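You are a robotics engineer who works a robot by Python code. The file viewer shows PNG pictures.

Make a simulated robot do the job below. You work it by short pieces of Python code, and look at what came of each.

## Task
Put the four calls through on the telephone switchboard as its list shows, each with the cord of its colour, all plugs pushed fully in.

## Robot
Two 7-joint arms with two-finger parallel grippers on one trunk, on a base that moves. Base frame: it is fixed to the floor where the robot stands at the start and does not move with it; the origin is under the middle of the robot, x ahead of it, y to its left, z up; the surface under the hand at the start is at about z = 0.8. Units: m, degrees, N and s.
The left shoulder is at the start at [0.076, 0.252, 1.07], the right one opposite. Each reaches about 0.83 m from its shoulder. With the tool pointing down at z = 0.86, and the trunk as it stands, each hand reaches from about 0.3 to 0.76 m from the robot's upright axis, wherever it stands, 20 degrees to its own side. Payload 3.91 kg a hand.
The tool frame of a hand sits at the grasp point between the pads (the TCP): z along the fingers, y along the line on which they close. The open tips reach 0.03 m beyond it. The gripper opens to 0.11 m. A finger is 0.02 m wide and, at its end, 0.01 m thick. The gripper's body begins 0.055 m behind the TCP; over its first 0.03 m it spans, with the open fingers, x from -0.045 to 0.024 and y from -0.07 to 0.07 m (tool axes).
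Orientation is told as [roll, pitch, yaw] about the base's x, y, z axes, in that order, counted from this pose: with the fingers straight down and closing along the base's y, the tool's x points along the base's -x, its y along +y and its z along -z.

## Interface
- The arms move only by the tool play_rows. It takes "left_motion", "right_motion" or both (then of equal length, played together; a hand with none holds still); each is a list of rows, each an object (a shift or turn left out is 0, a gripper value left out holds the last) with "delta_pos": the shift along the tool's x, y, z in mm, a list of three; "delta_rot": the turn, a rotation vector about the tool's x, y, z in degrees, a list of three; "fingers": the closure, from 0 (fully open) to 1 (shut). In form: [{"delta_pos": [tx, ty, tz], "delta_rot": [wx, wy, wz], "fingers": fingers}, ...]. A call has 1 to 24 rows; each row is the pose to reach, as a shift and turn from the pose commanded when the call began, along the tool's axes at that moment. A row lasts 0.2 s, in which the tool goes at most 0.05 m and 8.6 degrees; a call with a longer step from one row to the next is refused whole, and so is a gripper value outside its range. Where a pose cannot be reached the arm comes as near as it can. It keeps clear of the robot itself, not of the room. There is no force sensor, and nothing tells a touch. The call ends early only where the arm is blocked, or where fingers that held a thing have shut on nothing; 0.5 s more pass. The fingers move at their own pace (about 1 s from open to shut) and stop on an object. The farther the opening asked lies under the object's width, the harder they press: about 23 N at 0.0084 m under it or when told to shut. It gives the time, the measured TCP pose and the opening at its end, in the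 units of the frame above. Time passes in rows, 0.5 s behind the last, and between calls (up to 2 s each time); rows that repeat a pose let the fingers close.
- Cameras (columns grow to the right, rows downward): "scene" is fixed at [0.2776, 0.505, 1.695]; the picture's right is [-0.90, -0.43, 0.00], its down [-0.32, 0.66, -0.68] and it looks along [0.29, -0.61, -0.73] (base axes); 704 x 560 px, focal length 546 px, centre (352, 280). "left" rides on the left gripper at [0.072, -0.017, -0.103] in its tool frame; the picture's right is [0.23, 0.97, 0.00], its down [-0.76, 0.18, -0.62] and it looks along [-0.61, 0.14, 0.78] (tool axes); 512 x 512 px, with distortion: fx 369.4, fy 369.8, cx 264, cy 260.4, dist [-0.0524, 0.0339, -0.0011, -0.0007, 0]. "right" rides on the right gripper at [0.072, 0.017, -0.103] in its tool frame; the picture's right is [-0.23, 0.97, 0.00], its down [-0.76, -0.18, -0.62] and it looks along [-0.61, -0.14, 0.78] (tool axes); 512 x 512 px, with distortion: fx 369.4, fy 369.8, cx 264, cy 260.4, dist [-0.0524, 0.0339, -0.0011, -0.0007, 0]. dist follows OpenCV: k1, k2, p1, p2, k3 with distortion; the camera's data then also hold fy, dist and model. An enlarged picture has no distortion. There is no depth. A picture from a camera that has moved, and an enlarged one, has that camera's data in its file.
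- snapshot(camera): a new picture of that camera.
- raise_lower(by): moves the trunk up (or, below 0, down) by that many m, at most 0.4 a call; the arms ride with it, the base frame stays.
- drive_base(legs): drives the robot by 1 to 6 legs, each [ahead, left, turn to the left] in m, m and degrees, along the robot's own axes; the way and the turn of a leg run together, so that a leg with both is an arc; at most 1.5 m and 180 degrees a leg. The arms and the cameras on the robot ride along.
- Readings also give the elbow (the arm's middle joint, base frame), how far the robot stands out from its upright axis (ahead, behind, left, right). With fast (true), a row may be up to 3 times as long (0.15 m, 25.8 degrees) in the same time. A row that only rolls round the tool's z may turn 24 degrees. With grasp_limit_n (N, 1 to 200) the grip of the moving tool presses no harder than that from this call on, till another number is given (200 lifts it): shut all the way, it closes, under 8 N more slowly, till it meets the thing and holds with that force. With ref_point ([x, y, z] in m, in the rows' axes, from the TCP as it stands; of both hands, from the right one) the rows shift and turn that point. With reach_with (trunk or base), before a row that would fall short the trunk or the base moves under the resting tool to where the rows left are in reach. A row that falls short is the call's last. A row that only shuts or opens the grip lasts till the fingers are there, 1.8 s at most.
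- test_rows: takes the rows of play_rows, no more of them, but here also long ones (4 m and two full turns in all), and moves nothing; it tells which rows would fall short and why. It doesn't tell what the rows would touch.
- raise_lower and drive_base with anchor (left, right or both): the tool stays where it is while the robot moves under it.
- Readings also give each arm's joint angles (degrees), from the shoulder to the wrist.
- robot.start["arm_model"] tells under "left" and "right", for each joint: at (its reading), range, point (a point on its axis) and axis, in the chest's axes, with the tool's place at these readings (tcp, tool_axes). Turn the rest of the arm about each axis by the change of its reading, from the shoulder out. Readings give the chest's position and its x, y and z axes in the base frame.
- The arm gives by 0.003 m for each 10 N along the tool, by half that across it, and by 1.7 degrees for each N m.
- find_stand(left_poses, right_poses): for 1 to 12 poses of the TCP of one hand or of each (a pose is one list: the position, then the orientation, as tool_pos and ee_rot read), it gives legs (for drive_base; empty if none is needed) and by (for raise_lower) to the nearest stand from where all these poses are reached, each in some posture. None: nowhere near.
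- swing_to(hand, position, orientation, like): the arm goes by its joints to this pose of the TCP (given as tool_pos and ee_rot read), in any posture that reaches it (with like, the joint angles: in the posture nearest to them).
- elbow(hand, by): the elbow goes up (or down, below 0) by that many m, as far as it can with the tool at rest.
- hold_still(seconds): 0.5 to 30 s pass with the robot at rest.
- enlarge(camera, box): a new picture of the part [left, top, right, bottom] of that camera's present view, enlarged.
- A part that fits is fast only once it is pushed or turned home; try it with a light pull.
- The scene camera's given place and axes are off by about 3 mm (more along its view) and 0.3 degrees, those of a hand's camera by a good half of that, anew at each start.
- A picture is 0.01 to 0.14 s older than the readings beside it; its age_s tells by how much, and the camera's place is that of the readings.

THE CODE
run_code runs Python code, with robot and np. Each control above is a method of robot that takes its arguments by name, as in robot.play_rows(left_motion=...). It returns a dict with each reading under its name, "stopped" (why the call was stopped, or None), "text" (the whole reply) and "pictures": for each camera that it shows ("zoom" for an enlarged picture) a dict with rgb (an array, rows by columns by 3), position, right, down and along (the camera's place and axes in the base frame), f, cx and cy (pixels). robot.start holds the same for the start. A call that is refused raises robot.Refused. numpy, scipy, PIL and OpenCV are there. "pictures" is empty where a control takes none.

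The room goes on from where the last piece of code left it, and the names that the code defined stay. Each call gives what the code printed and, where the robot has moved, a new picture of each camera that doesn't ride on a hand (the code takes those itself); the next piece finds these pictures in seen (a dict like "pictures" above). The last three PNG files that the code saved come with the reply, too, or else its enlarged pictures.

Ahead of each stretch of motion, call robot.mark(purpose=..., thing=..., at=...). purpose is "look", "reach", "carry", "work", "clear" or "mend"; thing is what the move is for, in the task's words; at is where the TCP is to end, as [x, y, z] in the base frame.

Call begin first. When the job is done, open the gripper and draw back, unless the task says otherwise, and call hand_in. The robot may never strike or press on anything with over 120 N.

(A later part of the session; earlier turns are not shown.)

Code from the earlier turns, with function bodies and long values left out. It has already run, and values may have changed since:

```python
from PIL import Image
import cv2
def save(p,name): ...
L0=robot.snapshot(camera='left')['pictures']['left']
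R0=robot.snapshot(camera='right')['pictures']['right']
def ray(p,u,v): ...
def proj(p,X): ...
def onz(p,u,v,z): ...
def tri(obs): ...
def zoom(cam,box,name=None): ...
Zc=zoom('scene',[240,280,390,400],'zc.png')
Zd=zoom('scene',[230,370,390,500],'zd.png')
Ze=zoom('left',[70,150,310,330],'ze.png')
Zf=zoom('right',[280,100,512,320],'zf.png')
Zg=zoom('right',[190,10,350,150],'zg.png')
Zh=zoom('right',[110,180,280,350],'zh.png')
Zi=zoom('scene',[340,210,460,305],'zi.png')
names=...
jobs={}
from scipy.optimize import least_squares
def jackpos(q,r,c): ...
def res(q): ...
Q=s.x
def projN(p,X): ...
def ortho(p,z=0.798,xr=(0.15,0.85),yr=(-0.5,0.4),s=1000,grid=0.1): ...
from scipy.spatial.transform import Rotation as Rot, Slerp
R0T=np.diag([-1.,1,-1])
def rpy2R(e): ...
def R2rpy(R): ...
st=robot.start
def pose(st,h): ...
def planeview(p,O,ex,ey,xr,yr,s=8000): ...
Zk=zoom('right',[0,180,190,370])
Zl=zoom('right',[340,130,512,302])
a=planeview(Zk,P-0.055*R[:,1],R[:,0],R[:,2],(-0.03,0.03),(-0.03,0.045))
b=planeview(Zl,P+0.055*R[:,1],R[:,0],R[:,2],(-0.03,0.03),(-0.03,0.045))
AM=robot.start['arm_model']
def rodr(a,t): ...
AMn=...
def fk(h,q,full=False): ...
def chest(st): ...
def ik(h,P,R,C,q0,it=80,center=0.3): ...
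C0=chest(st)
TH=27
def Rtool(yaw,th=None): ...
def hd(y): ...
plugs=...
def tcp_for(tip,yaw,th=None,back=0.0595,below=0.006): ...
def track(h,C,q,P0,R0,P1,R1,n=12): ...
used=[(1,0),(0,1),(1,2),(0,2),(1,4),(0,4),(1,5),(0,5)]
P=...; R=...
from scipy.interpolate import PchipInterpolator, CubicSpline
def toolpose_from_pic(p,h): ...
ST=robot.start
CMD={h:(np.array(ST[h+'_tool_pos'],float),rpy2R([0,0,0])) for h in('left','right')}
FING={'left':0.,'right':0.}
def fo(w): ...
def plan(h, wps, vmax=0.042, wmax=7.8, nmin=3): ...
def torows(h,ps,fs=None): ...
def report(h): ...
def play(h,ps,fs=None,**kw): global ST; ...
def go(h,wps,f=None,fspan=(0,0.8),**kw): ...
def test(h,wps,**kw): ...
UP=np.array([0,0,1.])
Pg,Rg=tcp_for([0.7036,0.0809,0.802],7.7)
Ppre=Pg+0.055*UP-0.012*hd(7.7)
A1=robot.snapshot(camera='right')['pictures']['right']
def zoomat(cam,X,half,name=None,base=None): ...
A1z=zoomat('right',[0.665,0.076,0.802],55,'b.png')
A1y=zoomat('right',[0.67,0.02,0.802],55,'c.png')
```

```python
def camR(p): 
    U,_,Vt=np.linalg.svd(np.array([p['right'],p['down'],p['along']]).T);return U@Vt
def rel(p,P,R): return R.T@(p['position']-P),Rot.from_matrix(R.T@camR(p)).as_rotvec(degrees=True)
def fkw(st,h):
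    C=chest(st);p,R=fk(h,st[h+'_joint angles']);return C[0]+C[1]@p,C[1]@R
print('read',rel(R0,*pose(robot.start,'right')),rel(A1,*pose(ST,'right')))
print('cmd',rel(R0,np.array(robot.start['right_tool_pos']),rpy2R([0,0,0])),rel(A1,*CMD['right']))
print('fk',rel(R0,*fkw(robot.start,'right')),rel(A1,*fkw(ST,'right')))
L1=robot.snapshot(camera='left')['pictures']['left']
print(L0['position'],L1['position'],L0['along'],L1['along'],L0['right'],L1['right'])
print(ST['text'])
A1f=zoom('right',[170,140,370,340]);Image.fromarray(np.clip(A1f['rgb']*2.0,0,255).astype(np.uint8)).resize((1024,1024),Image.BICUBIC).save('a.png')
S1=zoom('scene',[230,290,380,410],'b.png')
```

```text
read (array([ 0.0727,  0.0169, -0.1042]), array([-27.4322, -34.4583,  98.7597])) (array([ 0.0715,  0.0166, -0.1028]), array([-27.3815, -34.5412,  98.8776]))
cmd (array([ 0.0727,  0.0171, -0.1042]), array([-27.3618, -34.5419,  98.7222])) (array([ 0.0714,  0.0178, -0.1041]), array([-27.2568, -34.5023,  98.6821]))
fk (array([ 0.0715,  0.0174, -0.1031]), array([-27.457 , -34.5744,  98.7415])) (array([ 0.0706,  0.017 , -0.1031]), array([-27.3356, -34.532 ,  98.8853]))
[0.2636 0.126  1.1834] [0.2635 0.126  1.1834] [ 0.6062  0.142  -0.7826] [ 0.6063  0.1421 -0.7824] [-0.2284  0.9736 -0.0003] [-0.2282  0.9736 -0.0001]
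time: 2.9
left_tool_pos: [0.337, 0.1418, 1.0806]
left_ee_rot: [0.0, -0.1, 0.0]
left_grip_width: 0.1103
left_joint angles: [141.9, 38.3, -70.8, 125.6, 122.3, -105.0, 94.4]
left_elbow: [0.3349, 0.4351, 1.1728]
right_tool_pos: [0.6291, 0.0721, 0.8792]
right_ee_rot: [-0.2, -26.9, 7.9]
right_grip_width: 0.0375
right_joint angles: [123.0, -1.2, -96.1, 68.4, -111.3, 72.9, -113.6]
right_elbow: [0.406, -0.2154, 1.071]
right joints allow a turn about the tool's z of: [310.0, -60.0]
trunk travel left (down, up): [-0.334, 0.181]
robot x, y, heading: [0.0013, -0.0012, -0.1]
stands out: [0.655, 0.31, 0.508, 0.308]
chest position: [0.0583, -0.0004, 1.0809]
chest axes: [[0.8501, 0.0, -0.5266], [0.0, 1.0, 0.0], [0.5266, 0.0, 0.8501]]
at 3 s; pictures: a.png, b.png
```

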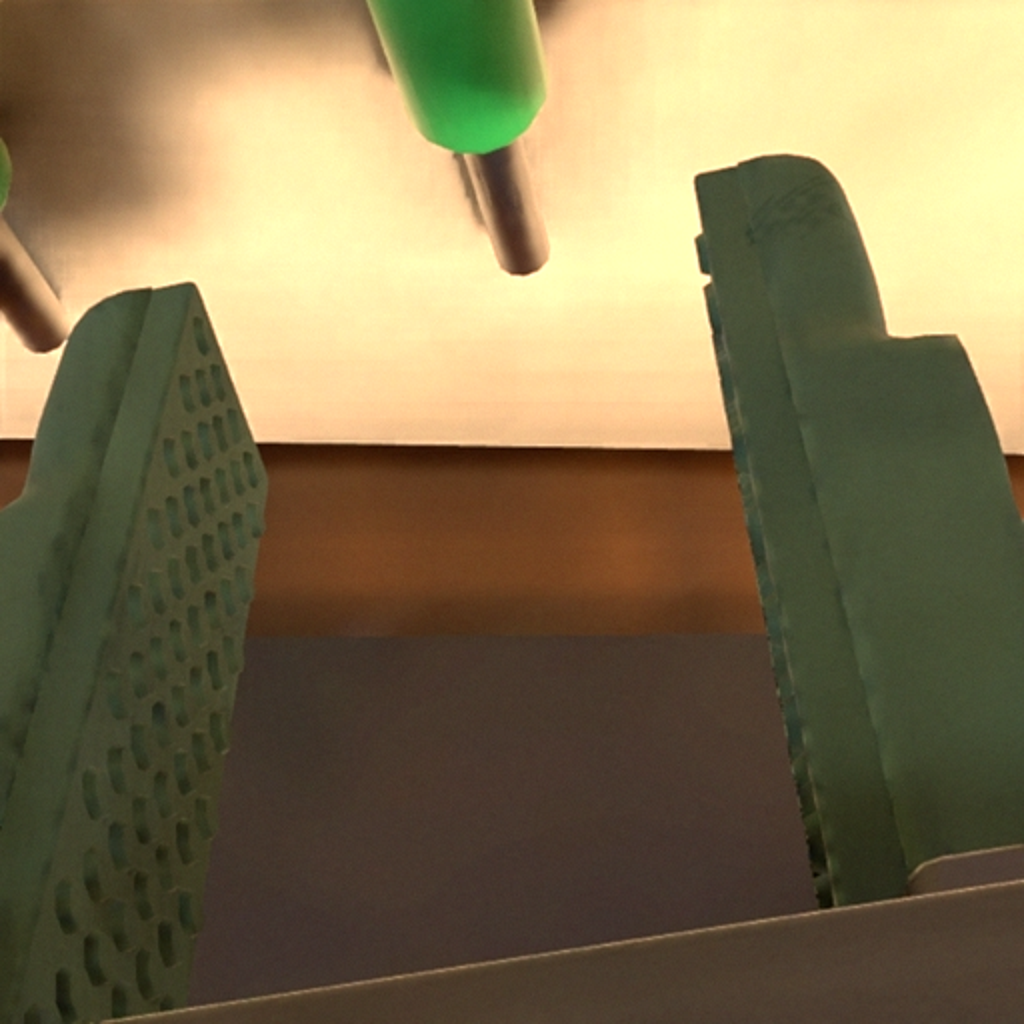

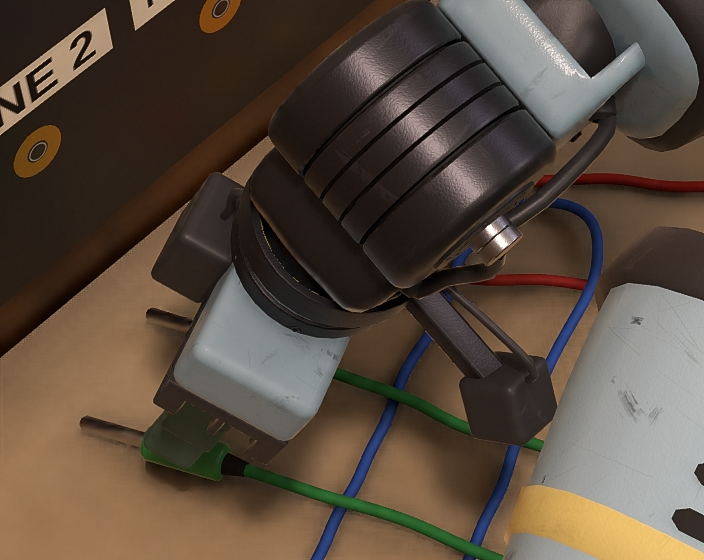

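```python
from scipy.ndimage import map_coordinates, gaussian_filter
from scipy.spatial import ConvexHull
PAR={};PRI={}
def addpar(n,v,sig,mu=None): PAR[n]=np.array(v,float);PRI[n]=(np.array(v if mu is None else mu,float),np.array(sig,float)*np.ones(len(v)))
addpar('scene',[0]*6,[.003,.003,.005,.0052,.0052,.0052])
for h in('left','right'): addpar(h,[0]*6,[.0017,.0017,.003,.003,.003,.003])
addpar('Q',Q,[.05,.05,.05,.1,.01,.01]);addpar('zs',[0.802],[.01])
addpar('shape',[.0025,.029,.036,.007,.0015,.001],[.0005,.002,.002,.001,.0005,.0005]) # rp,Lp,Lb,rb,fillet,tipfillet
for n,(t,y) in plugs.items(): addpar(n,[*t,0,np.radians(y),0],[.02,.02,.0003,.2,.02])
def cproj(par,cam,p,X):
    c=(np.atleast_2d(X)-p['position'])@camR(p);k=par[cam]
    c=(c-k[:3])@Rot.from_rotvec(k[3:]).as_matrix()
    assert p.get('dist') is None
    return np.stack([p['cx']+p['f']*c[:,0]/c[:,2],p['cy']+p.get('fy',p['f'])*c[:,1]/c[:,2]],1)
def cpic(cam,p):
    k=PAR[cam];R=camR(p);q=dict(p);q['position']=p['position']+R@k[:3];R=R@Rot.from_rotvec(k[3:]).as_matrix();q['right'],q['down'],q['along']=R.T;return q
def plugpose(par,n):
    x,y,dz,yaw,pit=par[n];return np.array([x,y,par['zs'][0]+dz]),np.array([np.cos(yaw)*np.cos(pit),np.sin(yaw)*np.cos(pit),np.sin(pit)])
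ANG=np.linspace(0,2*np.pi,48,endpoint=False)
def rings(tip,d,prof):
    a=np.cross(d,UP);a/=np.linalg.norm(a);b=np.cross(a,d);c=np.outer(np.cos(ANG),a)+np.outer(np.sin(ANG),b)
    return np.vstack([tip-s*d+r*c for s,r in prof])
def parts(par,tip,d):
    rp,Lp,Lb,rb,f,tf=par['shape']
    return dict(pin=rings(tip,d,[(0,rp-tf),(.3*tf,rp-.3*tf),(tf,rp),(Lp,rp)]),
      body=rings(tip,d,[(Lp,rb-f),(Lp+.3*f,rb-.3*f),(Lp+f,rb),(Lp+Lb-f,rb),(Lp+Lb-.3*f,rb-.3*f),(Lp+Lb,rb-f)]),
      boot=rings(tip,d,[(Lp+Lb,.0047),(Lp+Lb+.012,.003)]))
def find_edges(cam,p,tip,d,rng_mm,step=7,mask=None):
    pr={k:cproj(PAR,cam,p,v) for k,v in parts(PAR,tip,d).items()}
    hl={k:v[ConvexHull(v).vertices].astype(np.float32) for k,v in pr.items()}
    im=gaussian_filter(p['rgb'].astype(float),(1,1,0));lg=np.sqrt(im+8)
    sc=p['f']/np.linalg.norm(tip-p['position'])/1000;rg=max(2.5,rng_mm*sc);ts=np.arange(-rg,rg+.01,.25);out={}
    for k in('pin','body'):
        H=np.vstack([hl[k],hl[k][:1]]);cl=np.r_[0,np.cumsum(np.linalg.norm(np.diff(H,axis=0),axis=1))];E=[];N=[]
        for s in np.linspace(0,cl[-1],70,endpoint=False):
            i=min(np.searchsorted(cl,s,'right')-1,len(H)-2);t=(H[i+1]-H[i])/(cl[i+1]-cl[i]);x=H[i]+t*(s-cl[i]);n=np.array([t[1],-t[0]])
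            if any(cv2.pointPolygonTest(hl[o],(float(x[0]),float(x[1])),True)>-0.8*sc for o in hl if o!=k):continue
            pts=x+ts[:,None]*n
            if pts.min()<2 or pts[:,0].max()>im.shape[1]-2 or pts[:,1].max()>im.shape[0]-2:continue
            if mask is not None and not mask(x):continue
            v=np.stack([map_coordinates(lg[...,c],[pts[:,1]-.5,pts[:,0]-.5],order=1) for c in range(3)],1);v=gaussian_filter(v,(2,0))
            g=np.gradient(v,axis=0)
            if k=='body': g=g-0.75*g.mean(1,keepdims=True)
            g=np.linalg.norm(g,axis=1);j=g.argmax()
            if 1<j<len(ts)-2 and g[j]>0.025: E.append(pts[j]);N.append(n)
        if E: out[k]=(np.array(E),np.array(N))
    return out,sc
def edge_res(par,cam,p,tip,d,ed):
    pa=parts(par,tip,d);r=[np.zeros(0)]
    for k,(E,N) in ed.items(): r.append((cproj(par,cam,p,pa[k])@N.T).max(0)-(E*N).sum(1))
    return np.concatenate(r)
def overlay(cam,p,tip,d,ed=None,gain=1.5,im=None):
    if im is None: im=np.ascontiguousarray(np.clip(p['rgb']*gain,0,255).astype(np.uint8))
    for k,v in parts(PAR,tip,d).items():
        if k=='boot':continue
        v=cproj(PAR,cam,p,v)-.5;cv2.polylines(im,[np.round(v[ConvexHull(v).vertices]*16).astype(np.int32)],True,(255,0,255),1,cv2.LINE_AA,4)
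    if ed:
        for E,N in ed.values():
            for e in E: cv2.circle(im,(int(e[0]),int(e[1])),1,(0,255,255),-1)
    return im
PV=[] # plug views: [cam,pic,name,edges,scale]
for cam,p,ns in [('scene',Zc,'G1 G2'),('scene',Zd,'B1 B2'),('scene',Zi,'Y1 Y2'),('right',Zh,'Y1 Y2'),('right',Zg,'Ra Rb'),('left',Ze,'B1 B2'),('right',A1z,'G2'),('right',A1y,'G1')]:
    for n in ns.split(): PV.append(dict(cam=cam,p=p,n=n,mask=None))
def localfit(v,rngs=(4,2.5,1.5,0.8,0.5)):
    x=PAR[v['n']].copy();x0=x.copy()
    for rg in rngs:
        ed,sc=find_edges(v['cam'],v['p'],*plugpose({**PAR,v['n']:x},v['n']),rg,mask=v['mask'])
        f=lambda y:np.r_[edge_res(PAR,v['cam'],v['p'],*plugpose({**PAR,v['n']:y},v['n']),ed)/sc/(0.15*rg+.05),(y-x0)/[.02,.02,.002,.2,.01]]
        x=least_squares(f,x,loss='cauchy',x_scale=[.001,.001,.001,.02,.02]).x
    v['ed']=ed;v['sc']=sc;v['x']=x
    return overlay(v['cam'],v['p'],*plugpose({**PAR,v['n']:x},v['n']),ed)
def crop(im,v,size=340):
    t,d=plugpose({**PAR,v['n']:v['x']},v['n']);uv=cproj(PAR,v['cam'],v['p'],np.array([t,t-.07*d]));c=uv.mean(0);hh=np.linalg.norm(uv[0]-uv[1])*.62
    M=np.array([[size/2/hh,0,size/2-c[0]*size/2/hh],[0,size/2/hh,size/2-c[1]*size/2/hh]]);return cv2.warpAffine(im,M,(size,size))
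ims=[crop(localfit(v),v) for v in PV];ims+=[ims[0]*0]*(16-len(ims))
Image.fromarray(np.vstack([np.hstack(ims[i:i+4]) for i in range(0,16,4)])).save('a.png')
for v in PV: print(v['cam'],v['n'],v['x'])
print({k:v for k,v in A1z.items() if k!='rgb'})
```

```text
scene G1 [ 0.7074  0.0232  0.0006  0.0974 -0.0004]
scene G2 [ 0.7002  0.0833  0.007   0.1241 -0.001 ]
scene B1 [0.5725 0.2378 0.0205 1.6713 0.1563]
scene B2 [0.5158 0.233  0.0251 1.6486 0.1665]
scene Y1 [ 0.567  -0.372  -0.0003 -1.953  -0.0123]
scene Y2 [ 0.5088 -0.3601  0.0001 -2.0113 -0.0109]
right Y1 [ 0.5641 -0.3711 -0.0006 -2.0281 -0.0049]
right Y2 [ 0.5088 -0.3608  0.0004 -1.9989  0.0061]
right Ra [ 0.362  -0.1594  0.0088 -2.7153  0.0002]
right Rb [ 0.386  -0.2114  0.0096 -2.6692  0.001 ]
left B1 [ 0.5725  0.2334  0.0047  1.669  -0.0011]
left B2 [ 0.521   0.2294  0.0008  1.5693 -0.0498]
right G2 [ 0.6928  0.0783  0.0112  0.0925 -0.0885]
right G1 [ 0.6922  0.0248  0.0141  0.0633 -0.0553]
{'position': array([0.5176, 0.0737, 0.9385]), 'right': array([0.0701, 0.9924, 0.101 ]), 'down': array([ 0.4175, -0.1212,  0.9005]), 'along': array([ 0.9059, -0.0209, -0.4228]), 'f': 1696.6, 'cx': 264.8, 'cy': 803.1, 'age_s': 0.024}
at 3 s; pictures: a.png
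```

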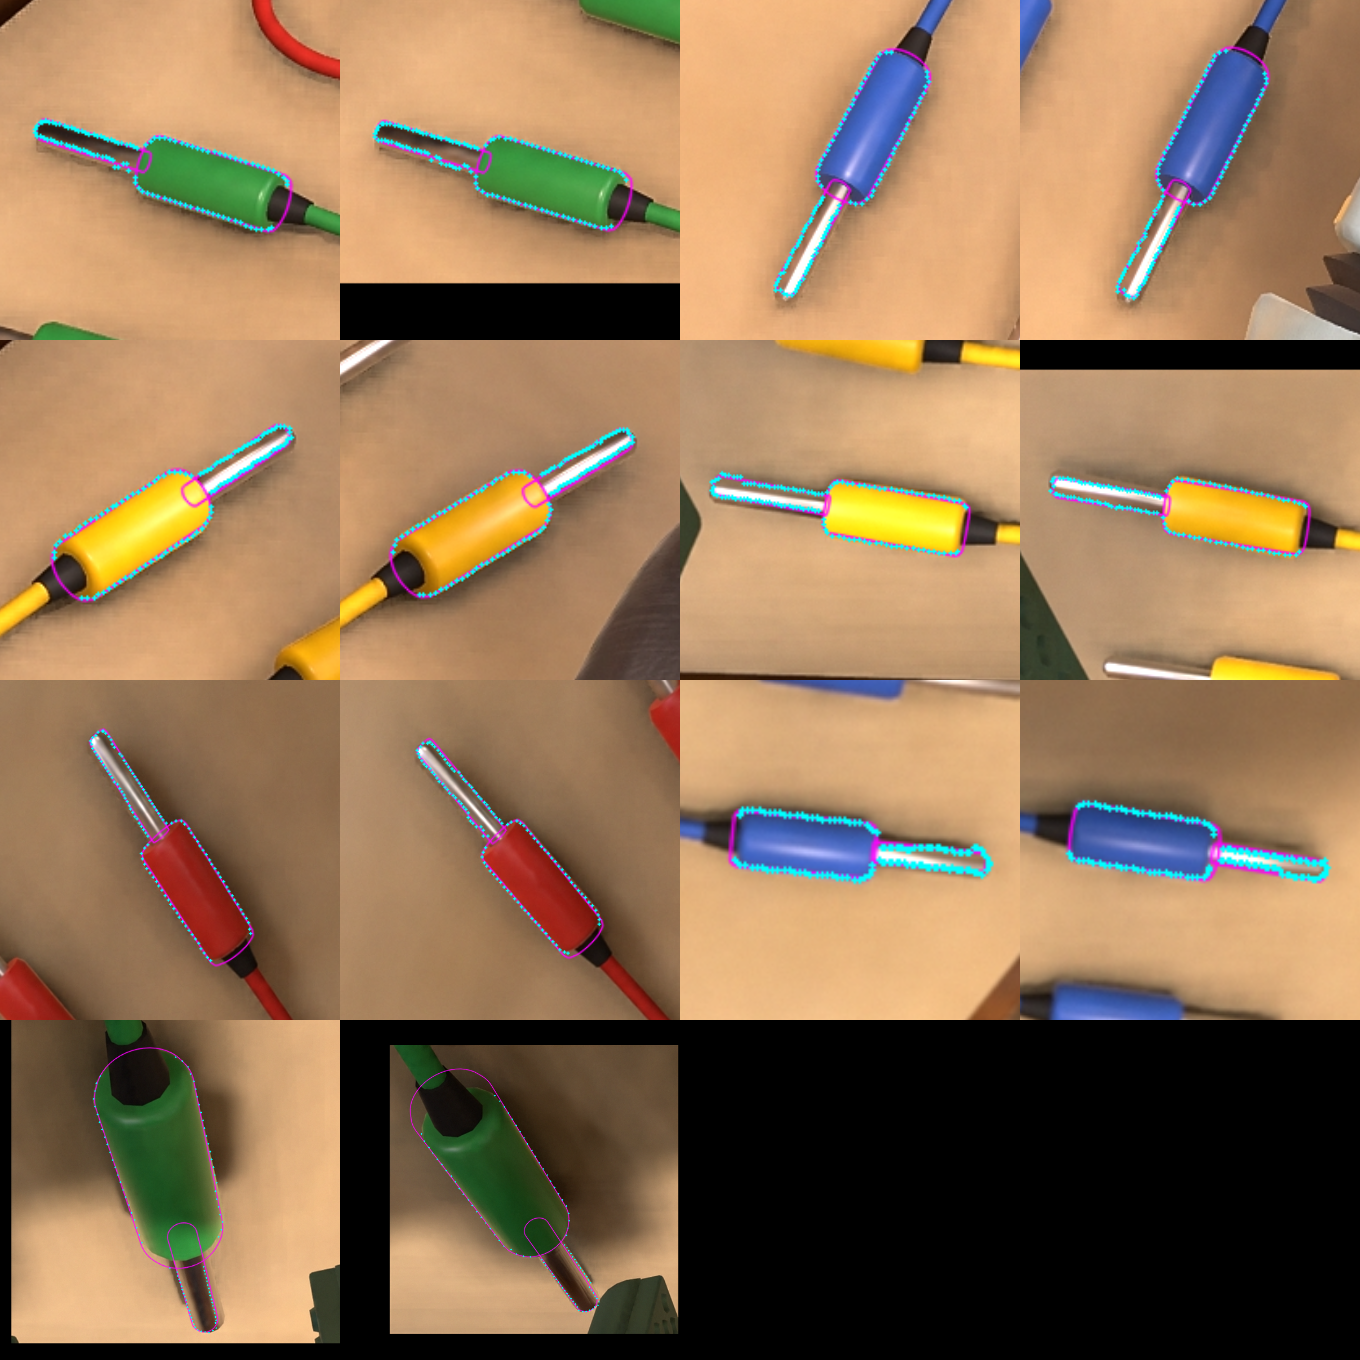

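```python
addpar('shape',[.00275,.030,.035,.0075,.0015,.0012],[.0005,.002,.002,.001,.0005,.0005])
def bodymask(p,col):
    a=gaussian_filter(p['rgb'].astype(float),(.8,.8,0));r,g,b=a[...,0],a[...,1],a[...,2];s=r+g+b+12
    return dict(G=(g-r)/s>0.02,B=(b-r)/s>0.03,R=((r-g)/s>0.27)&(r>30),Y=((g-b)/s>0.2)&(r>50))[col]
def coarse(v,x):
    m=cv2.morphologyEx(bodymask(v['p'],v['n'][0]).astype(np.uint8),cv2.MORPH_OPEN,np.ones((3,3),np.uint8))
    t,d=plugpose({**PAR,v['n']:x},v['n']);c=cproj(PAR,v['cam'],v['p'],t-.047*d)[0]
    nl,lab,stt,cen=cv2.connectedComponentsWithStats(m);i=1+np.argmin(np.linalg.norm(cen[1:]-c,axis=1)+1e4*(stt[1:,4]<200))
    pts=np.argwhere(lab==i)[:,::-1]+.5;N=np.stack([np.cos(ANG),np.sin(ANG)],1);sup=(pts@N.T).max(0)+.3;sc=v['p']['f']/np.linalg.norm(t-v['p']['position'])/1000;x0=x.copy()
    f=lambda y:np.r_[((cproj(PAR,v['cam'],v['p'],parts(PAR,*plugpose({**PAR,v['n']:y},v['n']))['body'])@N.T).max(0)-sup)/sc/1.,(y-x0)/[.03,.03,.0005,.3,.003]]
    return least_squares(f,x,x_scale=[.001,.001,.001,.02,.02]).x
def rob(r): return np.sign(r)*np.sqrt(np.log1p(r*r))
def localfit(v,rngs=(1.2,0.7,0.5),init=True):
    x=coarse(v,PAR[v['n']].copy()) if init else v['x'];x0=x.copy();x0[2]=0;x0[4]=0
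    for rg in rngs:
        ed,sc=find_edges(v['cam'],v['p'],*plugpose({**PAR,v['n']:x},v['n']),rg,mask=v['mask'])
        if sc<4: ed.pop('pin',None)
        f=lambda y:np.r_[rob(edge_res(PAR,v['cam'],v['p'],*plugpose({**PAR,v['n']:y},v['n']),ed)/sc/(0.2*rg+.05))*.5,(y-x0)/[.02,.02,.002,.2,.006]]
        x=least_squares(f,x,x_scale=[.001,.001,.001,.02,.02]).x
    v['ed']=ed;v['sc']=sc;v['x']=x
    return overlay(v['cam'],v['p'],*plugpose({**PAR,v['n']:x},v['n']),ed)
# camera mount (reported camera pose in the tool frame), averaged over readings
MOUNT={'right':[rel(R0,*pose(robot.start,'right')),rel(A1,*pose(ST,'right')),rel(R0,*fkw(robot.start,'right')),rel(A1,*fkw(ST,'right'))],'left':[rel(L0,*pose(robot.start,'left')),rel(L0,*fkw(robot.start,'left'))]}
def mount(h): return np.mean([m[0] for m in MOUNT[h]],0),Rot.from_rotvec(np.mean([m[1] for m in MOUNT[h]],0),degrees=True).as_matrix()
MT={h:mount(h) for h in MOUNT}
def toolof(h,p):
    t,Rm=MT[h];R=camR(p)@Rm.T;return p['position']-R@t,R
addpar('fing',[.0097,.026,.0005],[.0005,.002,.0005])
FO=[('right',Zk,1,-1,.11,334,92),('right',Zk,-1,-1,.11,388.5,187),('right',Zl,1,1,.11,184,74),('right',Zl,-1,1,.11,184.5,203),('right',A1f,1,-1,.038,97,140.5),('right',A1f,-1,-1,.038,134.5,241),('right',A1f,1,1,.038,347.3,87.5)]
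JO=[('scene',p,r,c,u,v) for (r,c),(p,u,v) in jobs.items()]
PO=[] # free points: (cam,pic,name,u,v,sig)
def BA(free=None,verbose=True):
    keys=free or list(PAR);sz=np.cumsum([0]+[len(PAR[k]) for k in keys])
    def unp(x): return {**PAR,**{k:PRI[k][0]+PRI[k][1]*x[sz[i]:sz[i+1]] for i,k in enumerate(keys)}}
    blocks=[]
    for v in PV: blocks.append(({v['cam'],v['n'],'zs','shape'},lambda par,v=v:rob(edge_res(par,v['cam'],v['p'],*plugpose(par,v['n']),v['ed'])/(0.5+0.08*v['sc']))*.4))
    for cam,p,r,c,u,w in JO: blocks.append(({cam,'Q'},lambda par,a=(cam,p,r,c,u,w):(cproj(par,a[0],a[1],jackpos(par['Q'],a[2],a[3]))[0]-a[4:6])/(0.4+a[1]['f']/np.linalg.norm(jackpos(Q,a[2],a[3])-a[1]['position'])*.00012)))
    for a in FO:
        def fr(par,a=a):
            h,p,sx,sy,w,u,v=a;P,R=toolof(h,p);k=par['fing'];return (cproj(par,h,p,P+R@[sx*k[0],sy*(w/2+k[2]),k[1]])[0]-[u,v])/(p['f']/.15*.0002)
        blocks.append(({a[0],'fing'},fr))
    for a in PO: blocks.append(({a[0],a[2]},lambda par,a=a:(cproj(par,a[0],a[1],par[a[2]])[0]-a[3:5])/a[5]))
    blocks=[b for b in blocks if b[0]&set(keys)]
    def f(x): par=unp(x);return np.concatenate([b[1](par) for b in blocks]+[x])
    def jac(x):
        par=unp(x);r0=[b[1](par) for b in blocks];o=np.cumsum([0]+[len(r) for r in r0]);J=np.zeros((o[-1]+len(x),len(x)));J[o[-1]:]=np.eye(len(x))
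        for i,k in enumerate(keys):
            for j in range(sz[i],sz[i+1]):
                y=x.copy();y[j]+=1e-5;pp=unp(y)
                for bi,b in enumerate(blocks):
                    if k in b[0]: J[o[bi]:o[bi+1],j]=(b[1](pp)-r0[bi])/1e-5
        return J
    s=least_squares(f,np.concatenate([(PAR[k]-PRI[k][0])/PRI[k][1] for k in keys]),jac,max_nfev=30,ftol=1e-5)
    PAR.update(unp(s.x));sd=np.sqrt(np.diag(np.linalg.inv(s.jac.T@s.jac)))
    if verbose:
        print('cost',s.cost,len(s.fun))
        for i,k in enumerate(keys):
            if verbose is True or k in verbose: print(k,np.round(PAR[k]*1000,2),'+-',np.round(sd[sz[i]:sz[i+1]]*PRI[k][1]*1000,2))
    return [np.round(np.sqrt(np.mean(b[1](PAR)**2)),2) for b in blocks]
for v in PV: localfit(v);PAR[v['n']][[0,1,3]]=v['x'][[0,1,3]]
BA(verbose=False)
ims=[crop(localfit(v),v) for v in PV];ims+=[ims[0]*0]*(16-len(ims))
print(np.array(BA()))
ims=[crop(overlay(v['cam'],v['p'],*plugpose(PAR,v['n']),v['ed']),v) for v in PV];ims+=[ims[0]*0]*(16-len(ims))
Image.fromarray(np.vstack([np.hstack(ims[i:i+4]) for i in range(0,16,4)])).save('a.png')
```

```text
cost 31.51778501059466 981
scene [ 0.09 -1.43  2.88 -0.89  3.68  1.04] +- [1.74 1.97 2.05 1.73 1.52 1.55]
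left [-0.46  0.81 -0.82 -0.96 -0.5  -0.8 ] +- [1.15 1.14 2.3  2.33 2.35 2.84]
right [ 0.63 -1.2  -0.15  0.45  0.8   1.25] +- [0.39 0.89 1.   2.04 2.33 1.47]
Q [ 635.03 -365.71  895.61 -264.75  100.82  105.74] +- [12.46 30.31 27.89  2.08  3.52  3.7 ]
zs [809.23] +- [1.27]
shape [ 2.87 28.7  34.05  7.02  1.53  1.3 ] +- [0.05 0.74 0.44 0.05 0.33 0.48]
Y1 [  559.31  -366.05    -0.02 -1994.66     1.76] +- [ 0.95  1.41  0.29 13.31 16.54]
Y2 [  502.35  -354.72    -0.01 -2038.82     1.73] +- [ 0.88  1.32  0.3  12.53 16.98]
B1 [ 573.3   232.44    0.   1645.5    -2.01] +- [ 1.1   0.83  0.29  9.57 13.7 ]
B2 [ 517.27  226.11   -0.01 1633.22   13.94] +- [ 1.03  0.84  0.29  8.81 13.77]
G1 [700.73  24.1    0.04  99.44  -7.19] +- [ 1.34  0.41  0.27  7.12 12.63]
G2 [696.61  80.     0.   112.26 -12.53] +- [ 1.22  0.19  0.27  3.39 10.4 ]
Ra [  361.81  -158.35     0.   -2705.      -0.7 ] +- [ 0.87  0.7   0.3   7.43 19.26]
Rb [  386.47  -211.33    -0.   -2636.65     0.26] +- [ 0.85  0.83  0.3   8.93 19.47]
fing [ 9.47 26.3   0.41] +- [0.09 1.25 0.17]
[0.22 0.2  0.2  0.13 0.13 0.19 0.17 0.22 0.28 0.23 0.15 0.18 0.39 0.34
 0.06 0.17 0.09 0.08 0.11 0.15 0.08 0.18 0.26 0.12 0.08 0.11 0.92 0.22
 0.55 0.64 0.42 0.72 0.53]
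at 3 s; pictures: a.png
```

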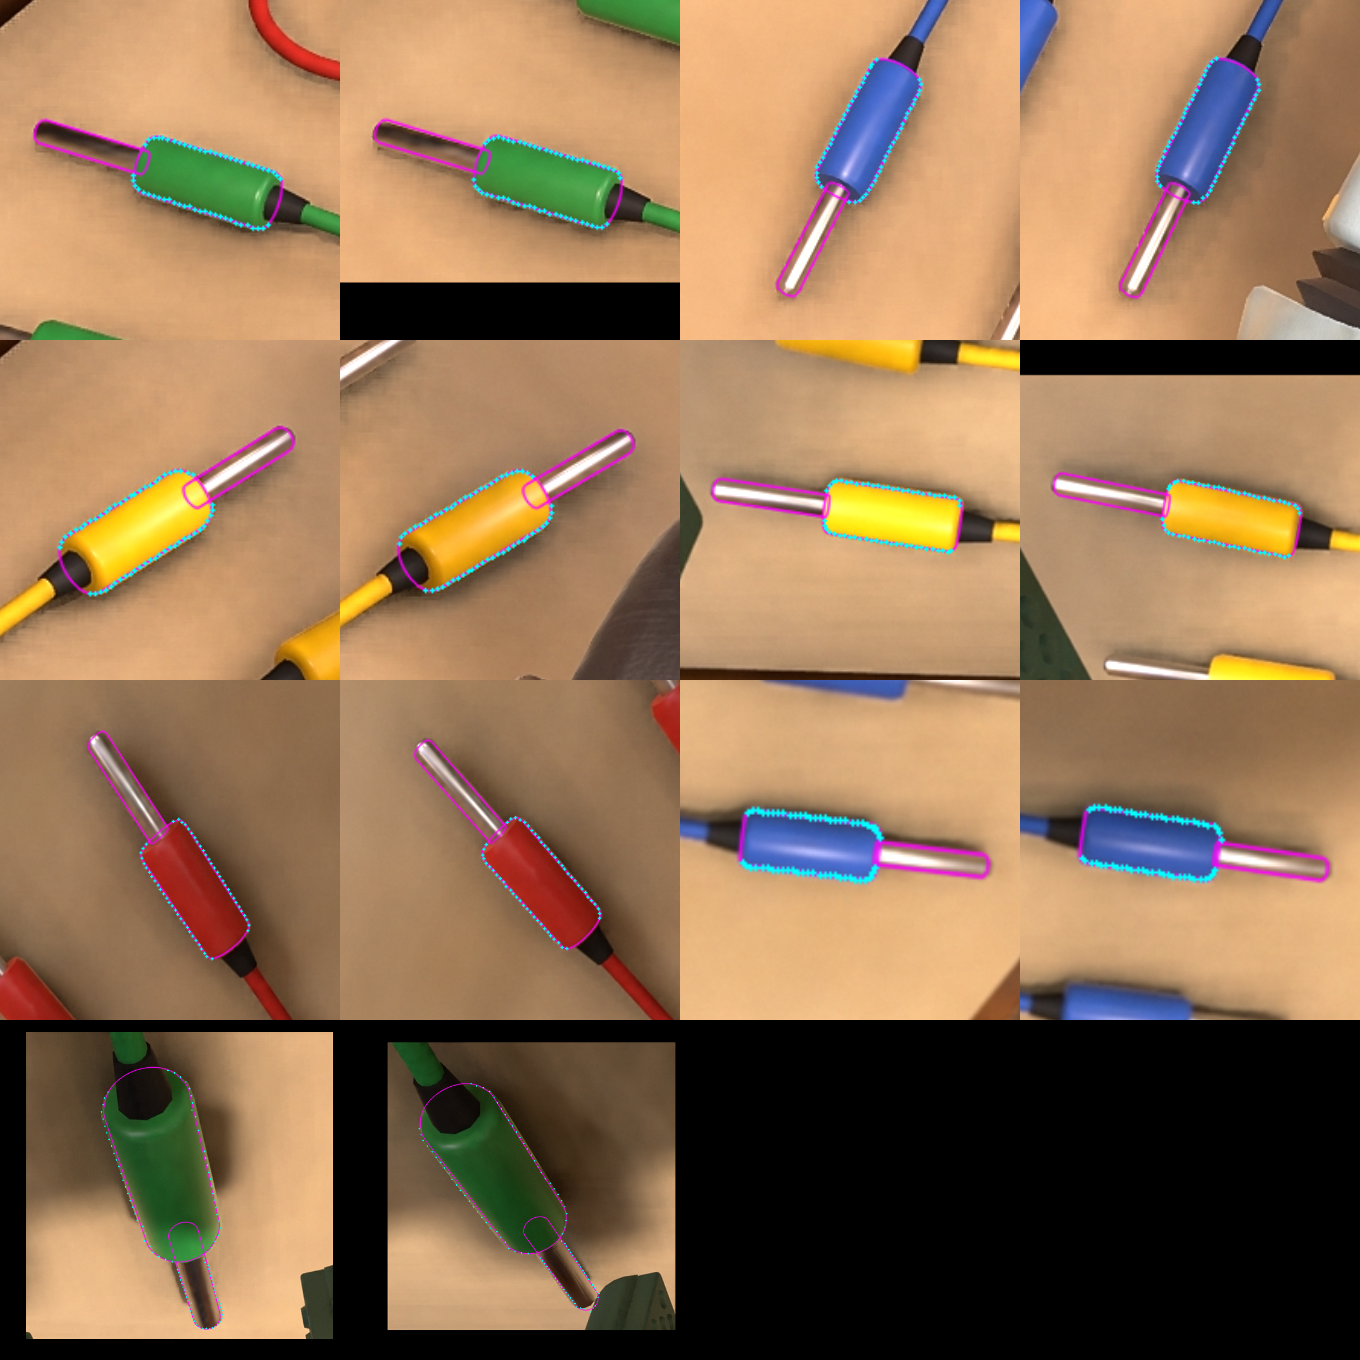

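```python
def jackfit(cam,p,r,c,show=None,rng=(5,2,1),mask=None):
    # brass ring edge fit in one picture -> pixel of the centre
    X=jackpos(PAR['Q'],r,c);th=PAR['Q'][3];t=np.array([np.sin(th),-np.cos(th),0])
    im=gaussian_filter(p['rgb'].astype(float),(1,1,0));s=(im[...,0]-im[...,2])/(im.sum(2)+60)
    sc=p['f']/np.linalg.norm(X-p['position'])/1000;x=np.array([0,0,RJ]);A=np.linspace(0,2*np.pi,120,endpoint=False)
    ring=lambda x,A:cproj(PAR,cam,p,X+np.outer(x[0]+x[2]*np.cos(A),t)+np.outer(x[1]+x[2]*np.sin(A),UP))
    for rg in rng:
        a=ring(x,A);tg=ring(x,A+.01)-a;n=np.stack([tg[:,1],-tg[:,0]],1);n/=np.linalg.norm(n,axis=1)[:,None];n*=np.sign(((a-a.mean(0))*n).sum(1))[:,None]
        ts=np.arange(-rg*sc-1,rg*sc+1,.25);E=[];I=[];G=[]
        for i in range(len(A)):
            pts=a[i]+ts[:,None]*n[i]
            if pts.min()<2 or pts[:,0].max()>s.shape[1]-2 or pts[:,1].max()>s.shape[0]-2:continue
            if mask is not None and not mask(a[i]):continue
            g=-np.gradient(gaussian_filter(map_coordinates(s,[pts[:,1]-.5,pts[:,0]-.5],order=1),2));j=g.argmax()
            if 1<j<len(ts)-2:E.append(pts[j]);I.append(i);G.append(g[j])
        G=np.array(G);k=G>.45*np.percentile(G,85);E=np.array(E)[k];I=np.array(I)[k]
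        x=least_squares(lambda y:np.r_[rob(((ring(y,A[I])-E)*n[I]).sum(1)/sc/(.15*rg)),(y[2]-RJ)/.0005],x,x_scale=.001).x
    cen=cproj(PAR,cam,p,X+x[0]*t+x[1]*UP)[0]
    if show:
        o=np.ascontiguousarray(np.clip(p['rgb']*1.8,0,255).astype(np.uint8))
        cv2.polylines(o,[np.round((ring(x,A)-.5)*16).astype(np.int32)],True,(255,0,255),1,cv2.LINE_AA,4)
        for e in E:cv2.circle(o,(int(e[0]),int(e[1])),1,(0,255,255),-1)
        cv2.circle(o,(int(cen[0]),int(cen[1])),2,(255,0,0),-1);Image.fromarray(o).save(show)
    print('jack',names[r][c],'offset mm (right,up,radius)',np.round(x*1000,2),len(E))
    return cen
RJ=.0131
cen=jackfit('right',Zh,1,5);print(cen);JO.append(('right',Zh,1,5,*cen))
Kc=zoom('right',[390,185,476,271],'a.png');Ks=zoom('scene',[125,385,213,455],'b.png')
```

```text
jack PORTER offset mm (right,up,radius) [-4.22  2.42 12.74] 120
[145.3883 463.1687]
at 3 s; pictures: a.png, b.png
```

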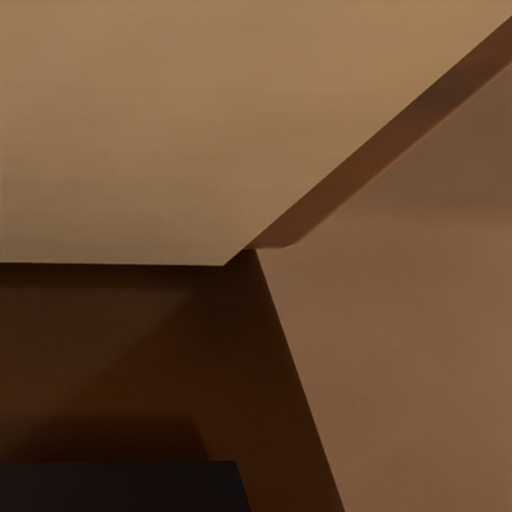

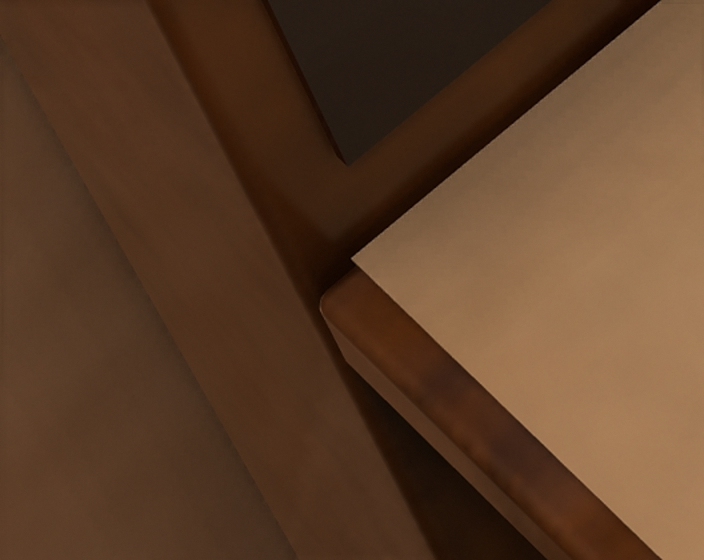

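```python
EXTRA=[]
def BA(free=None,verbose=True):
    keys=free or list(PAR);sz=np.cumsum([0]+[len(PAR[k]) for k in keys])
    def unp(x): return {**PAR,**{k:PRI[k][0]+PRI[k][1]*x[sz[i]:sz[i+1]] for i,k in enumerate(keys)}}
    blocks=[]
    for v in PV: blocks.append(({v['cam'],v['n'],'zs','shape'},lambda par,v=v:rob(edge_res(par,v['cam'],v['p'],*plugpose(par,v['n']),v['ed'])/(0.5+0.08*v['sc']))*.4))
    for cam,p,r,c,u,w in JO: blocks.append(({cam,'Q'},lambda par,a=(cam,p,r,c,u,w):(cproj(par,a[0],a[1],jackpos(par['Q'],a[2],a[3]))[0]-a[4:6])/(0.4+a[1]['f']/np.linalg.norm(jackpos(Q,a[2],a[3])-a[1]['position'])*.00012)))
    for a in FO:
        def fr(par,a=a,PR=toolof(a[0],a[1])):
            h,p,sx,sy,w,u,v=a;P,R=PR;k=par['fing'];return (cproj(par,h,p,P+R@[sx*k[0],sy*(w/2+k[2]),k[1]])[0]-[u,v])/(p['f']/.15*.0002)
        blocks.append(({a[0],'fing'},fr))
    for a in PO: blocks.append(({a[0],a[2]},lambda par,a=a:(cproj(par,a[0],a[1],par[a[2]])[0]-a[3:5])/a[5]))
    blocks=[b for b in blocks+EXTRA if b[0]&set(keys)]
    def f(x): par=unp(x);return np.concatenate([b[1](par) for b in blocks]+[x])
    def jac(x):
        par=unp(x);r0=[b[1](par) for b in blocks];o=np.cumsum([0]+[len(r) for r in r0]);J=np.zeros((o[-1]+len(x),len(x)));J[o[-1]:]=np.eye(len(x))
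        for i,k in enumerate(keys):
            for j in range(sz[i],sz[i+1]):
                y=x.copy();y[j]+=1e-5;pp=unp(y)
                for bi,b in enumerate(blocks):
                    if k in b[0]: J[o[bi]:o[bi+1],j]=(b[1](pp)-r0[bi])/1e-5
        return J
    s=least_squares(f,np.concatenate([(PAR[k]-PRI[k][0])/PRI[k][1] for k in keys]),jac,max_nfev=30,ftol=1e-5)
    PAR.update(unp(s.x));sd=np.sqrt(np.diag(np.linalg.inv(s.jac.T@s.jac)))
    if verbose:
        print('cost',s.cost,len(s.fun))
        for i,k in enumerate(keys):
            if verbose is True or k in verbose: print(k,np.round(PAR[k]*1000,2),'+-',np.round(sd[sz[i]:sz[i+1]]*PRI[k][1]*1000,2))
    return np.array([np.round(np.sqrt(np.mean(b[1](PAR)**2)),2) for b in blocks])
X,_=tri([(cpic('right',Kc),224,265.5),(cpic('scene',Ks),351,259)]);print(X,_);addpar('mat',X,[.02]*3)
X,_=tri([(cpic('right',Kc),236,461),(cpic('scene',Ks),347,165)]);print(X,_);addpar('pc',X,[.02]*3)
PO+=[('right',Kc,'mat',224,265.5,1.5),('scene',Ks,'mat',351,259,1.5),('right',Kc,'pc',236,461,2),('scene',Ks,'pc',347,165,3)]
def nrm(par): th=par['Q'][3];return np.array([np.cos(th),np.sin(th),0])
def rgt(par): th=par['Q'][3];return np.array([np.sin(th),-np.cos(th),0])
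EXTRA.append(({'mat','zs','shape'},lambda par:np.array([(par['mat'][2]-par['zs'][0]+par['shape'][3])/.0005])))
EXTRA.append(({'pc','Q'},lambda par:np.array([((par['pc']-par['Q'][:3])@nrm(par)-.0005)/.0007])))
def edgept(p,u,v,rg=8):
    col=gaussian_filter(p['rgb'].astype(float).sum(2),1)[v-rg:v+rg+1,u];g=np.abs(np.gradient(col));j=g.argmax();w=g[max(j-2,0):j+3]
    return u+.5,v-rg+(np.arange(max(j-2,0),max(j-2,0)+len(w))*w).sum()/w.sum()+.5
for cam,p,u,v in [('right',Zh,100,297),('right',Zh,490,307),('right',Zf,20,415),('right',Zf,350,424),('right',A1f,150,221),('right',A1f,340,225),('scene',Zc,20,347),('scene',Zc,400,32),('scene',Zi,290,143)]:
    e=edgept(p,u,v);print(e)
    def lr(par,cam=cam,p=p,e=e):
        o,d=ray(p,*e);Xn=o+d*(.802-o[2])/d[2];s=(Xn-par['mat'])@rgt(par)
        a,b=cproj(par,cam,p,np.array([par['mat']+(s-.01)*rgt(par),par['mat']+(s+.01)*rgt(par)]));t=(b-a)/np.linalg.norm(b-a)
        return np.array([(t[0]*(e[1]-a[1])-t[1]*(e[0]-a[0]))/1.0])
    EXTRA.append(({cam,'mat','Q'},lr))
print(BA())
```

```text
[0.7847 0.2039 0.8028] [np.float64(0.0003315070698095524), np.float64(0.00033150706980957884)]
[0.7829 0.196  0.8329] [np.float64(0.00013742375927643463), np.float64(0.0001374237592764792)]
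(100.5, np.float64(297.1227569745461))
(490.5, np.float64(307.75392465783005))
(20.5, np.float64(415.40078167482244))
(350.5, np.float64(424.5240132892793))
(150.5, np.float64(221.5973147479876))
(340.5, np.float64(224.49946048862836))
(20.5, np.float64(348.77374674029386))
(400.5, np.float64(33.10181415560125))
(290.5, np.float64(140.51294566588382))
cost 32.81967849852215 1008
scene [-0.23 -1.47  2.93 -0.97  4.14  1.6 ] +- [1.5  1.88 1.64 1.62 1.28 1.13]
left [-0.42  0.9  -0.83 -1.11 -0.46 -0.74] +- [1.13 1.13 2.28 2.31 2.34 2.83]
right [ 0.66 -1.05 -0.17  1.41  0.71  0.27] +- [0.31 0.86 0.92 1.66 1.89 1.17]
Q [ 631.81 -358.71  902.03 -265.58   99.99  104.9 ] +- [0.82 0.93 1.17 1.4  0.19 0.33]
zs [809.43] +- [1.08]
shape [ 2.86 28.48 34.06  7.02  1.56  1.31] +- [0.05 0.67 0.44 0.05 0.33 0.48]
Y1 [  559.02  -365.67    -0.02 -1995.11     2.46] +- [ 0.86  1.22  0.29 12.99 16.03]
Y2 [  502.1   -354.42    -0.02 -2040.19     4.01] +- [ 0.8   1.14  0.29 12.27 16.33]
B1 [ 573.35  232.28    0.   1644.76   -2.48] +- [ 0.95  0.78  0.29  9.46 13.64]
B2 [ 517.34  225.98   -0.02 1632.55   13.75] +- [ 0.86  0.78  0.29  8.71 13.75]
G1 [700.41  24.16   0.03 101.46  -5.23] +- [ 1.17  0.38  0.27  6.6  12.15]
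G2 [696.25  79.98  -0.03 113.02 -10.93] +- [1.08 0.18 0.26 3.2  9.43]
Ra [  361.64  -158.41     0.   -2704.31    -0.67] +- [ 0.82  0.6   0.3   7.37 19.24]
Rb [  386.33  -211.34    -0.   -2635.59     0.25] +- [ 0.81  0.71  0.3   8.88 19.48]
fing [ 9.47 26.3   0.42] +- [0.09 1.19 0.17]
mat [784.83 203.78 802.56] +- [1.17 0.37 1.02]
pc [783.01 195.96 832.65] +- [1.24 0.44 1.04]
[0.23 0.19 0.2  0.13 0.13 0.19 0.17 0.21 0.28 0.23 0.15 0.18 0.39 0.34
 0.05 0.17 0.11 0.08 0.11 0.14 0.08 0.19 0.23 0.12 0.14 0.15 0.23 1.03
 0.25 0.5  0.83 0.35 0.78 0.47 0.51 0.35 0.09 0.17 0.28 0.26 0.18 0.3
 0.01 0.04 0.51 0.03 0.29 0.03 0.21]
at 3 s; pictures: none, as the robot has not moved
```

```python
PRI['Q']=(np.array([.632,-.359,.902,-.265,.1,.105]),np.array([.02,.02,.02,.05,.0001,.00015]))
RJ=.013
def snap(h): return robot.snapshot(camera=h)['pictures'][h]
def now(h): return toolof(h,snap(h))
def err(h):
    P,R=now(h);return P-CMD[h][0],R@CMD[h][1].T
def comp(h,wps):
    e,E=err(h);return [(P-e,E.T@R) for P,R in wps]
def perr(h):
    e,E=err(h);print('cam-based err mm',np.round(e*1000,2),'deg',np.round(Rot.from_matrix(E).as_rotvec(degrees=True),2))
def grasp_pose(n,below=.0058,back=.0565,th=None,dyaw=0):
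    tip,d=plugpose(PAR,n);yaw=np.degrees(PAR[n][3]);R=Rtool(yaw+dyaw,th)
    corner=tip-back*hd(yaw);corner[2]=PAR['zs'][0]-below
    return corner-R@np.array([PAR['fing'][0],0,PAR['fing'][1]]),R
perr('right')
Pg,Rg=grasp_pose('G2',below=.0055)
go('right',comp('right',[(Pg+.02*UP-.002*hd(6.5),Rg),(Pg,Rg)]),vmax=.018)
perr('right');print(now('right')[0]-Pg)
MOUNT['right']+=[rel(snap('right'),*pose(ST,'right'))]
A2=snap('right');save(A2,'a.png')
t,d=plugpose(PAR,'G2');A2z=zoomat('right',t-.04*d,60)
v=dict(cam='right',p=A2z,n='G2',mask=None);im=localfit(v);print(v['x'],PAR['G2'])
t1,d1=plugpose(PAR,'G1');A2y=zoomat('right',t1-.04*d1,75)
v1=dict(cam='right',p=A2y,n='G1',mask=None)
Image.fromarray(np.hstack([im,overlay('right',A2z,t,d),overlay('right',A2y,t1,d1)])).save('b.png')
```

```text
cam-based err mm [-0.42  0.71  0.62] deg [-0.16  0.09  0.05]
right t 4.3 pos [0.6356 0.0733 0.8321] rpy [-0.1, -27.0, 6.5] w 0.0375 err mm [-1.5  0.8  1. ] deg [-0.25  0.08  0.03] q [118.8, -2.9, -98.6, 64.4, -114.2, 69.2, -112.5] stopped None
cam-based err mm [-2.24  0.7   1.33] deg [-0.27  0.06  0.11]
[-0.0018 -0.      0.0007]
[ 0.6932  0.0808  0.0015  0.1249 -0.0065] [ 0.6963  0.08   -0.      0.113  -0.0109]
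at 4 s; pictures: scene, a.png, b.png
```

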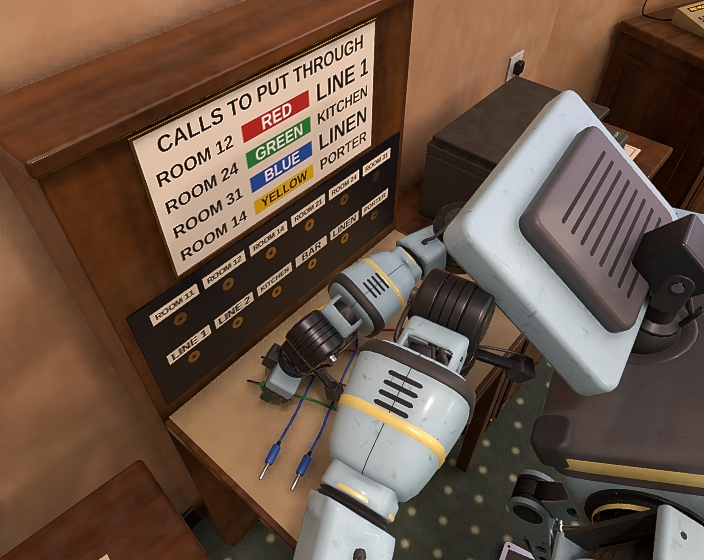

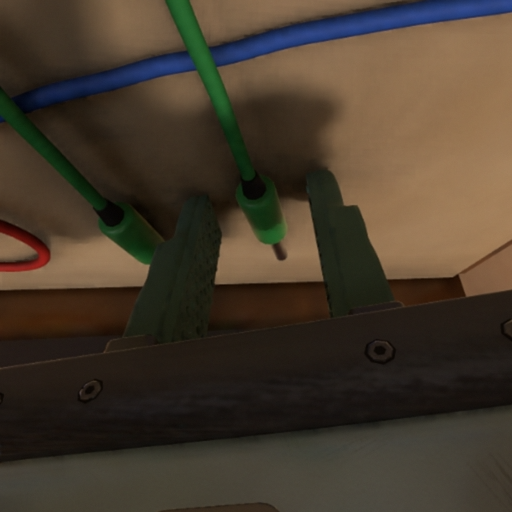

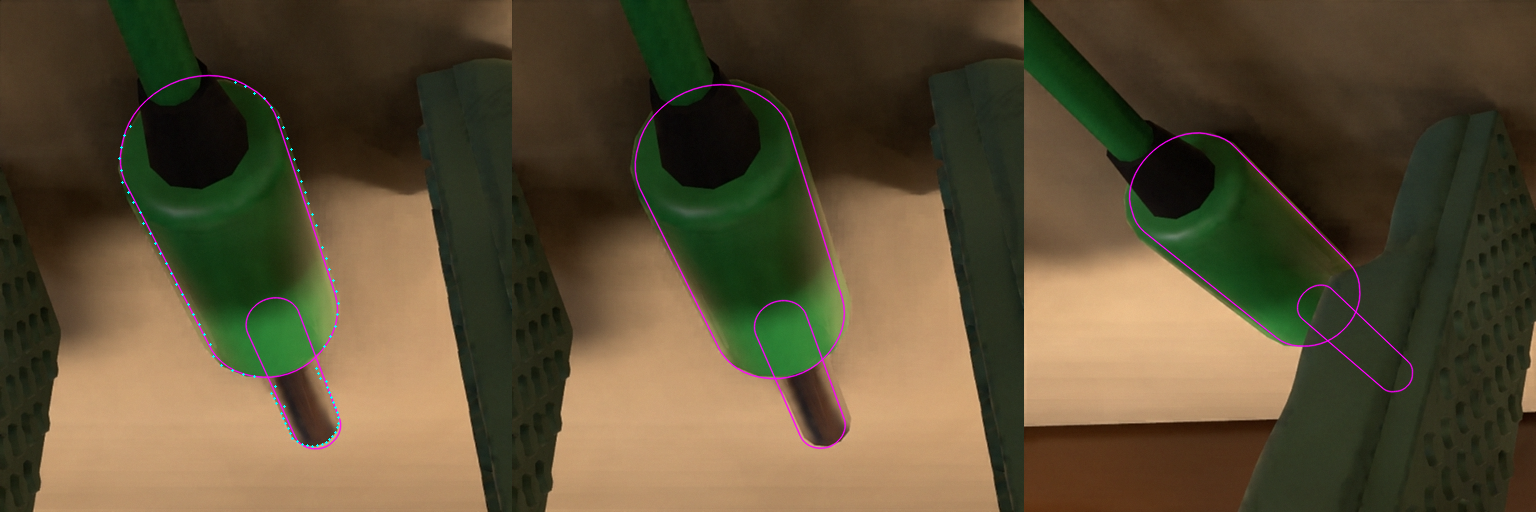

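```python
perr('right');print(now('right')[0]-Pg, ST['chest position'],fkw(ST,'right')[0]-CMD['right'][0])
def find_edges(cam,p,tip,d,rng_mm,step=7,mask=None):
    pr={k:cproj(PAR,cam,p,v) for k,v in parts(PAR,tip,d).items()}
    hl={k:v[ConvexHull(v).vertices].astype(np.float32) for k,v in pr.items()}
    im=gaussian_filter(p['rgb'].astype(float),(.7,.7,0));lg=np.sqrt(im+8)
    sc=p['f']/np.linalg.norm(tip-p['position'])/1000;rg=max(2.5,rng_mm*sc);ts=np.arange(-rg,rg+.01,.25);out={}
    for k in('pin','body'):
        H=np.vstack([hl[k],hl[k][:1]]);cl=np.r_[0,np.cumsum(np.linalg.norm(np.diff(H,axis=0),axis=1))];E=[];N=[]
        for s in np.linspace(0,cl[-1],70,endpoint=False):
            i=min(np.searchsorted(cl,s,'right')-1,len(H)-2);t=(H[i+1]-H[i])/(cl[i+1]-cl[i]);x=H[i]+t*(s-cl[i]);n=np.array([t[1],-t[0]])
            if any(cv2.pointPolygonTest(hl[o],(float(x[0]),float(x[1])),True)>-0.8*sc for o in hl if o!=k):continue
            pts=x+ts[:,None]*n
            if pts.min()<2 or pts[:,0].max()>im.shape[1]-2 or pts[:,1].max()>im.shape[0]-2:continue
            if mask is not None and not mask(x):continue
            v=np.mean([np.stack([map_coordinates(lg[...,c],[pts[:,1]-.5+a*t[1],pts[:,0]-.5+a*t[0]],order=1) for c in range(3)],1) for a in ((-3,-1.5,0,1.5,3) if sc>4 else (0,))],0);v=gaussian_filter(v,(2,0))
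            g=np.gradient(v,axis=0)
            if sc>4: g=g-.8*gaussian_filter(g,(14,0))
            elif k=='body': g=g-0.6*g.mean(1,keepdims=True)
            g=np.linalg.norm(g,axis=1);j=g.argmax()
            if 1<j<len(ts)-2 and g[j]>0.02: E.append(pts[j]);N.append(n)
        if E: out[k]=(np.array(E),np.array(N))
    return out,sc
A2z=zoomat('right',t-.04*d,60)
PV.append(dict(cam='right',p=A2z,n='G2',mask=None))
PAR['shape'][3]=.0074;PAR['shape'][0]=.003
for v in PV: localfit(v)
Kc2=zoomat('right',PAR['mat'],43,'a.png');print(cproj(PAR,'right',Kc2,PAR['mat']))
print(BA(verbose=['right','Q','zs','shape','G2','fing','mat']))
ims=[overlay(v['cam'],v['p'],*plugpose(PAR,v['n']),v['ed']) for v in PV[-3:]]
Image.fromarray(np.hstack(ims)).save('b.png')
S2=zoomat('scene',now('right')[0],35,'c.png')
```

```text
cam-based err mm [-2.24  0.7   1.33] deg [-0.27  0.06  0.11]
[-0.0018 -0.      0.0007] [0.0583, -0.0004, 1.0809] [-0.0016  0.0001  0.0013]
[[244.7667 268.0803]]
cost 47.29389502956631 1101
right [ 0.64 -1.12  0.12  2.49  0.74  0.99] +- [0.21 0.81 0.88 1.56 1.27 1.03]
Q [ 631.28 -358.57  901.74 -266.44   99.97  104.99] +- [0.74 0.53 1.06 1.24 0.08 0.13]
zs [809.11] +- [0.95]
shape [ 2.95 28.51 33.9   7.25  1.84  1.27] +- [0.06 0.69 0.36 0.04 0.29 0.48]
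G2 [696.11  80.13  -0.03 111.17  -8.8 ] +- [0.92 0.16 0.26 2.57 9.24]
fing [ 9.46 26.67  0.42] +- [0.09 1.14 0.17]
mat [784.79 203.77 802.21] +- [0.83 0.33 0.88]
[0.33 0.31 0.16 0.14 0.2  0.19 0.21 0.21 0.18 0.2  0.22 0.21 0.38 0.33
 0.48 0.09 0.19 0.14 0.09 0.11 0.13 0.09 0.2  0.16 0.14 0.26 0.26 0.57
 0.98 0.24 0.48 0.66 0.42 0.73 0.49 0.69 0.46 0.05 0.12 0.71 0.24 0.41
 0.5  0.14 0.09 0.34 0.13 0.22 0.04 0.3 ]
at 4 s; pictures: a.png, b.png, c.png
```

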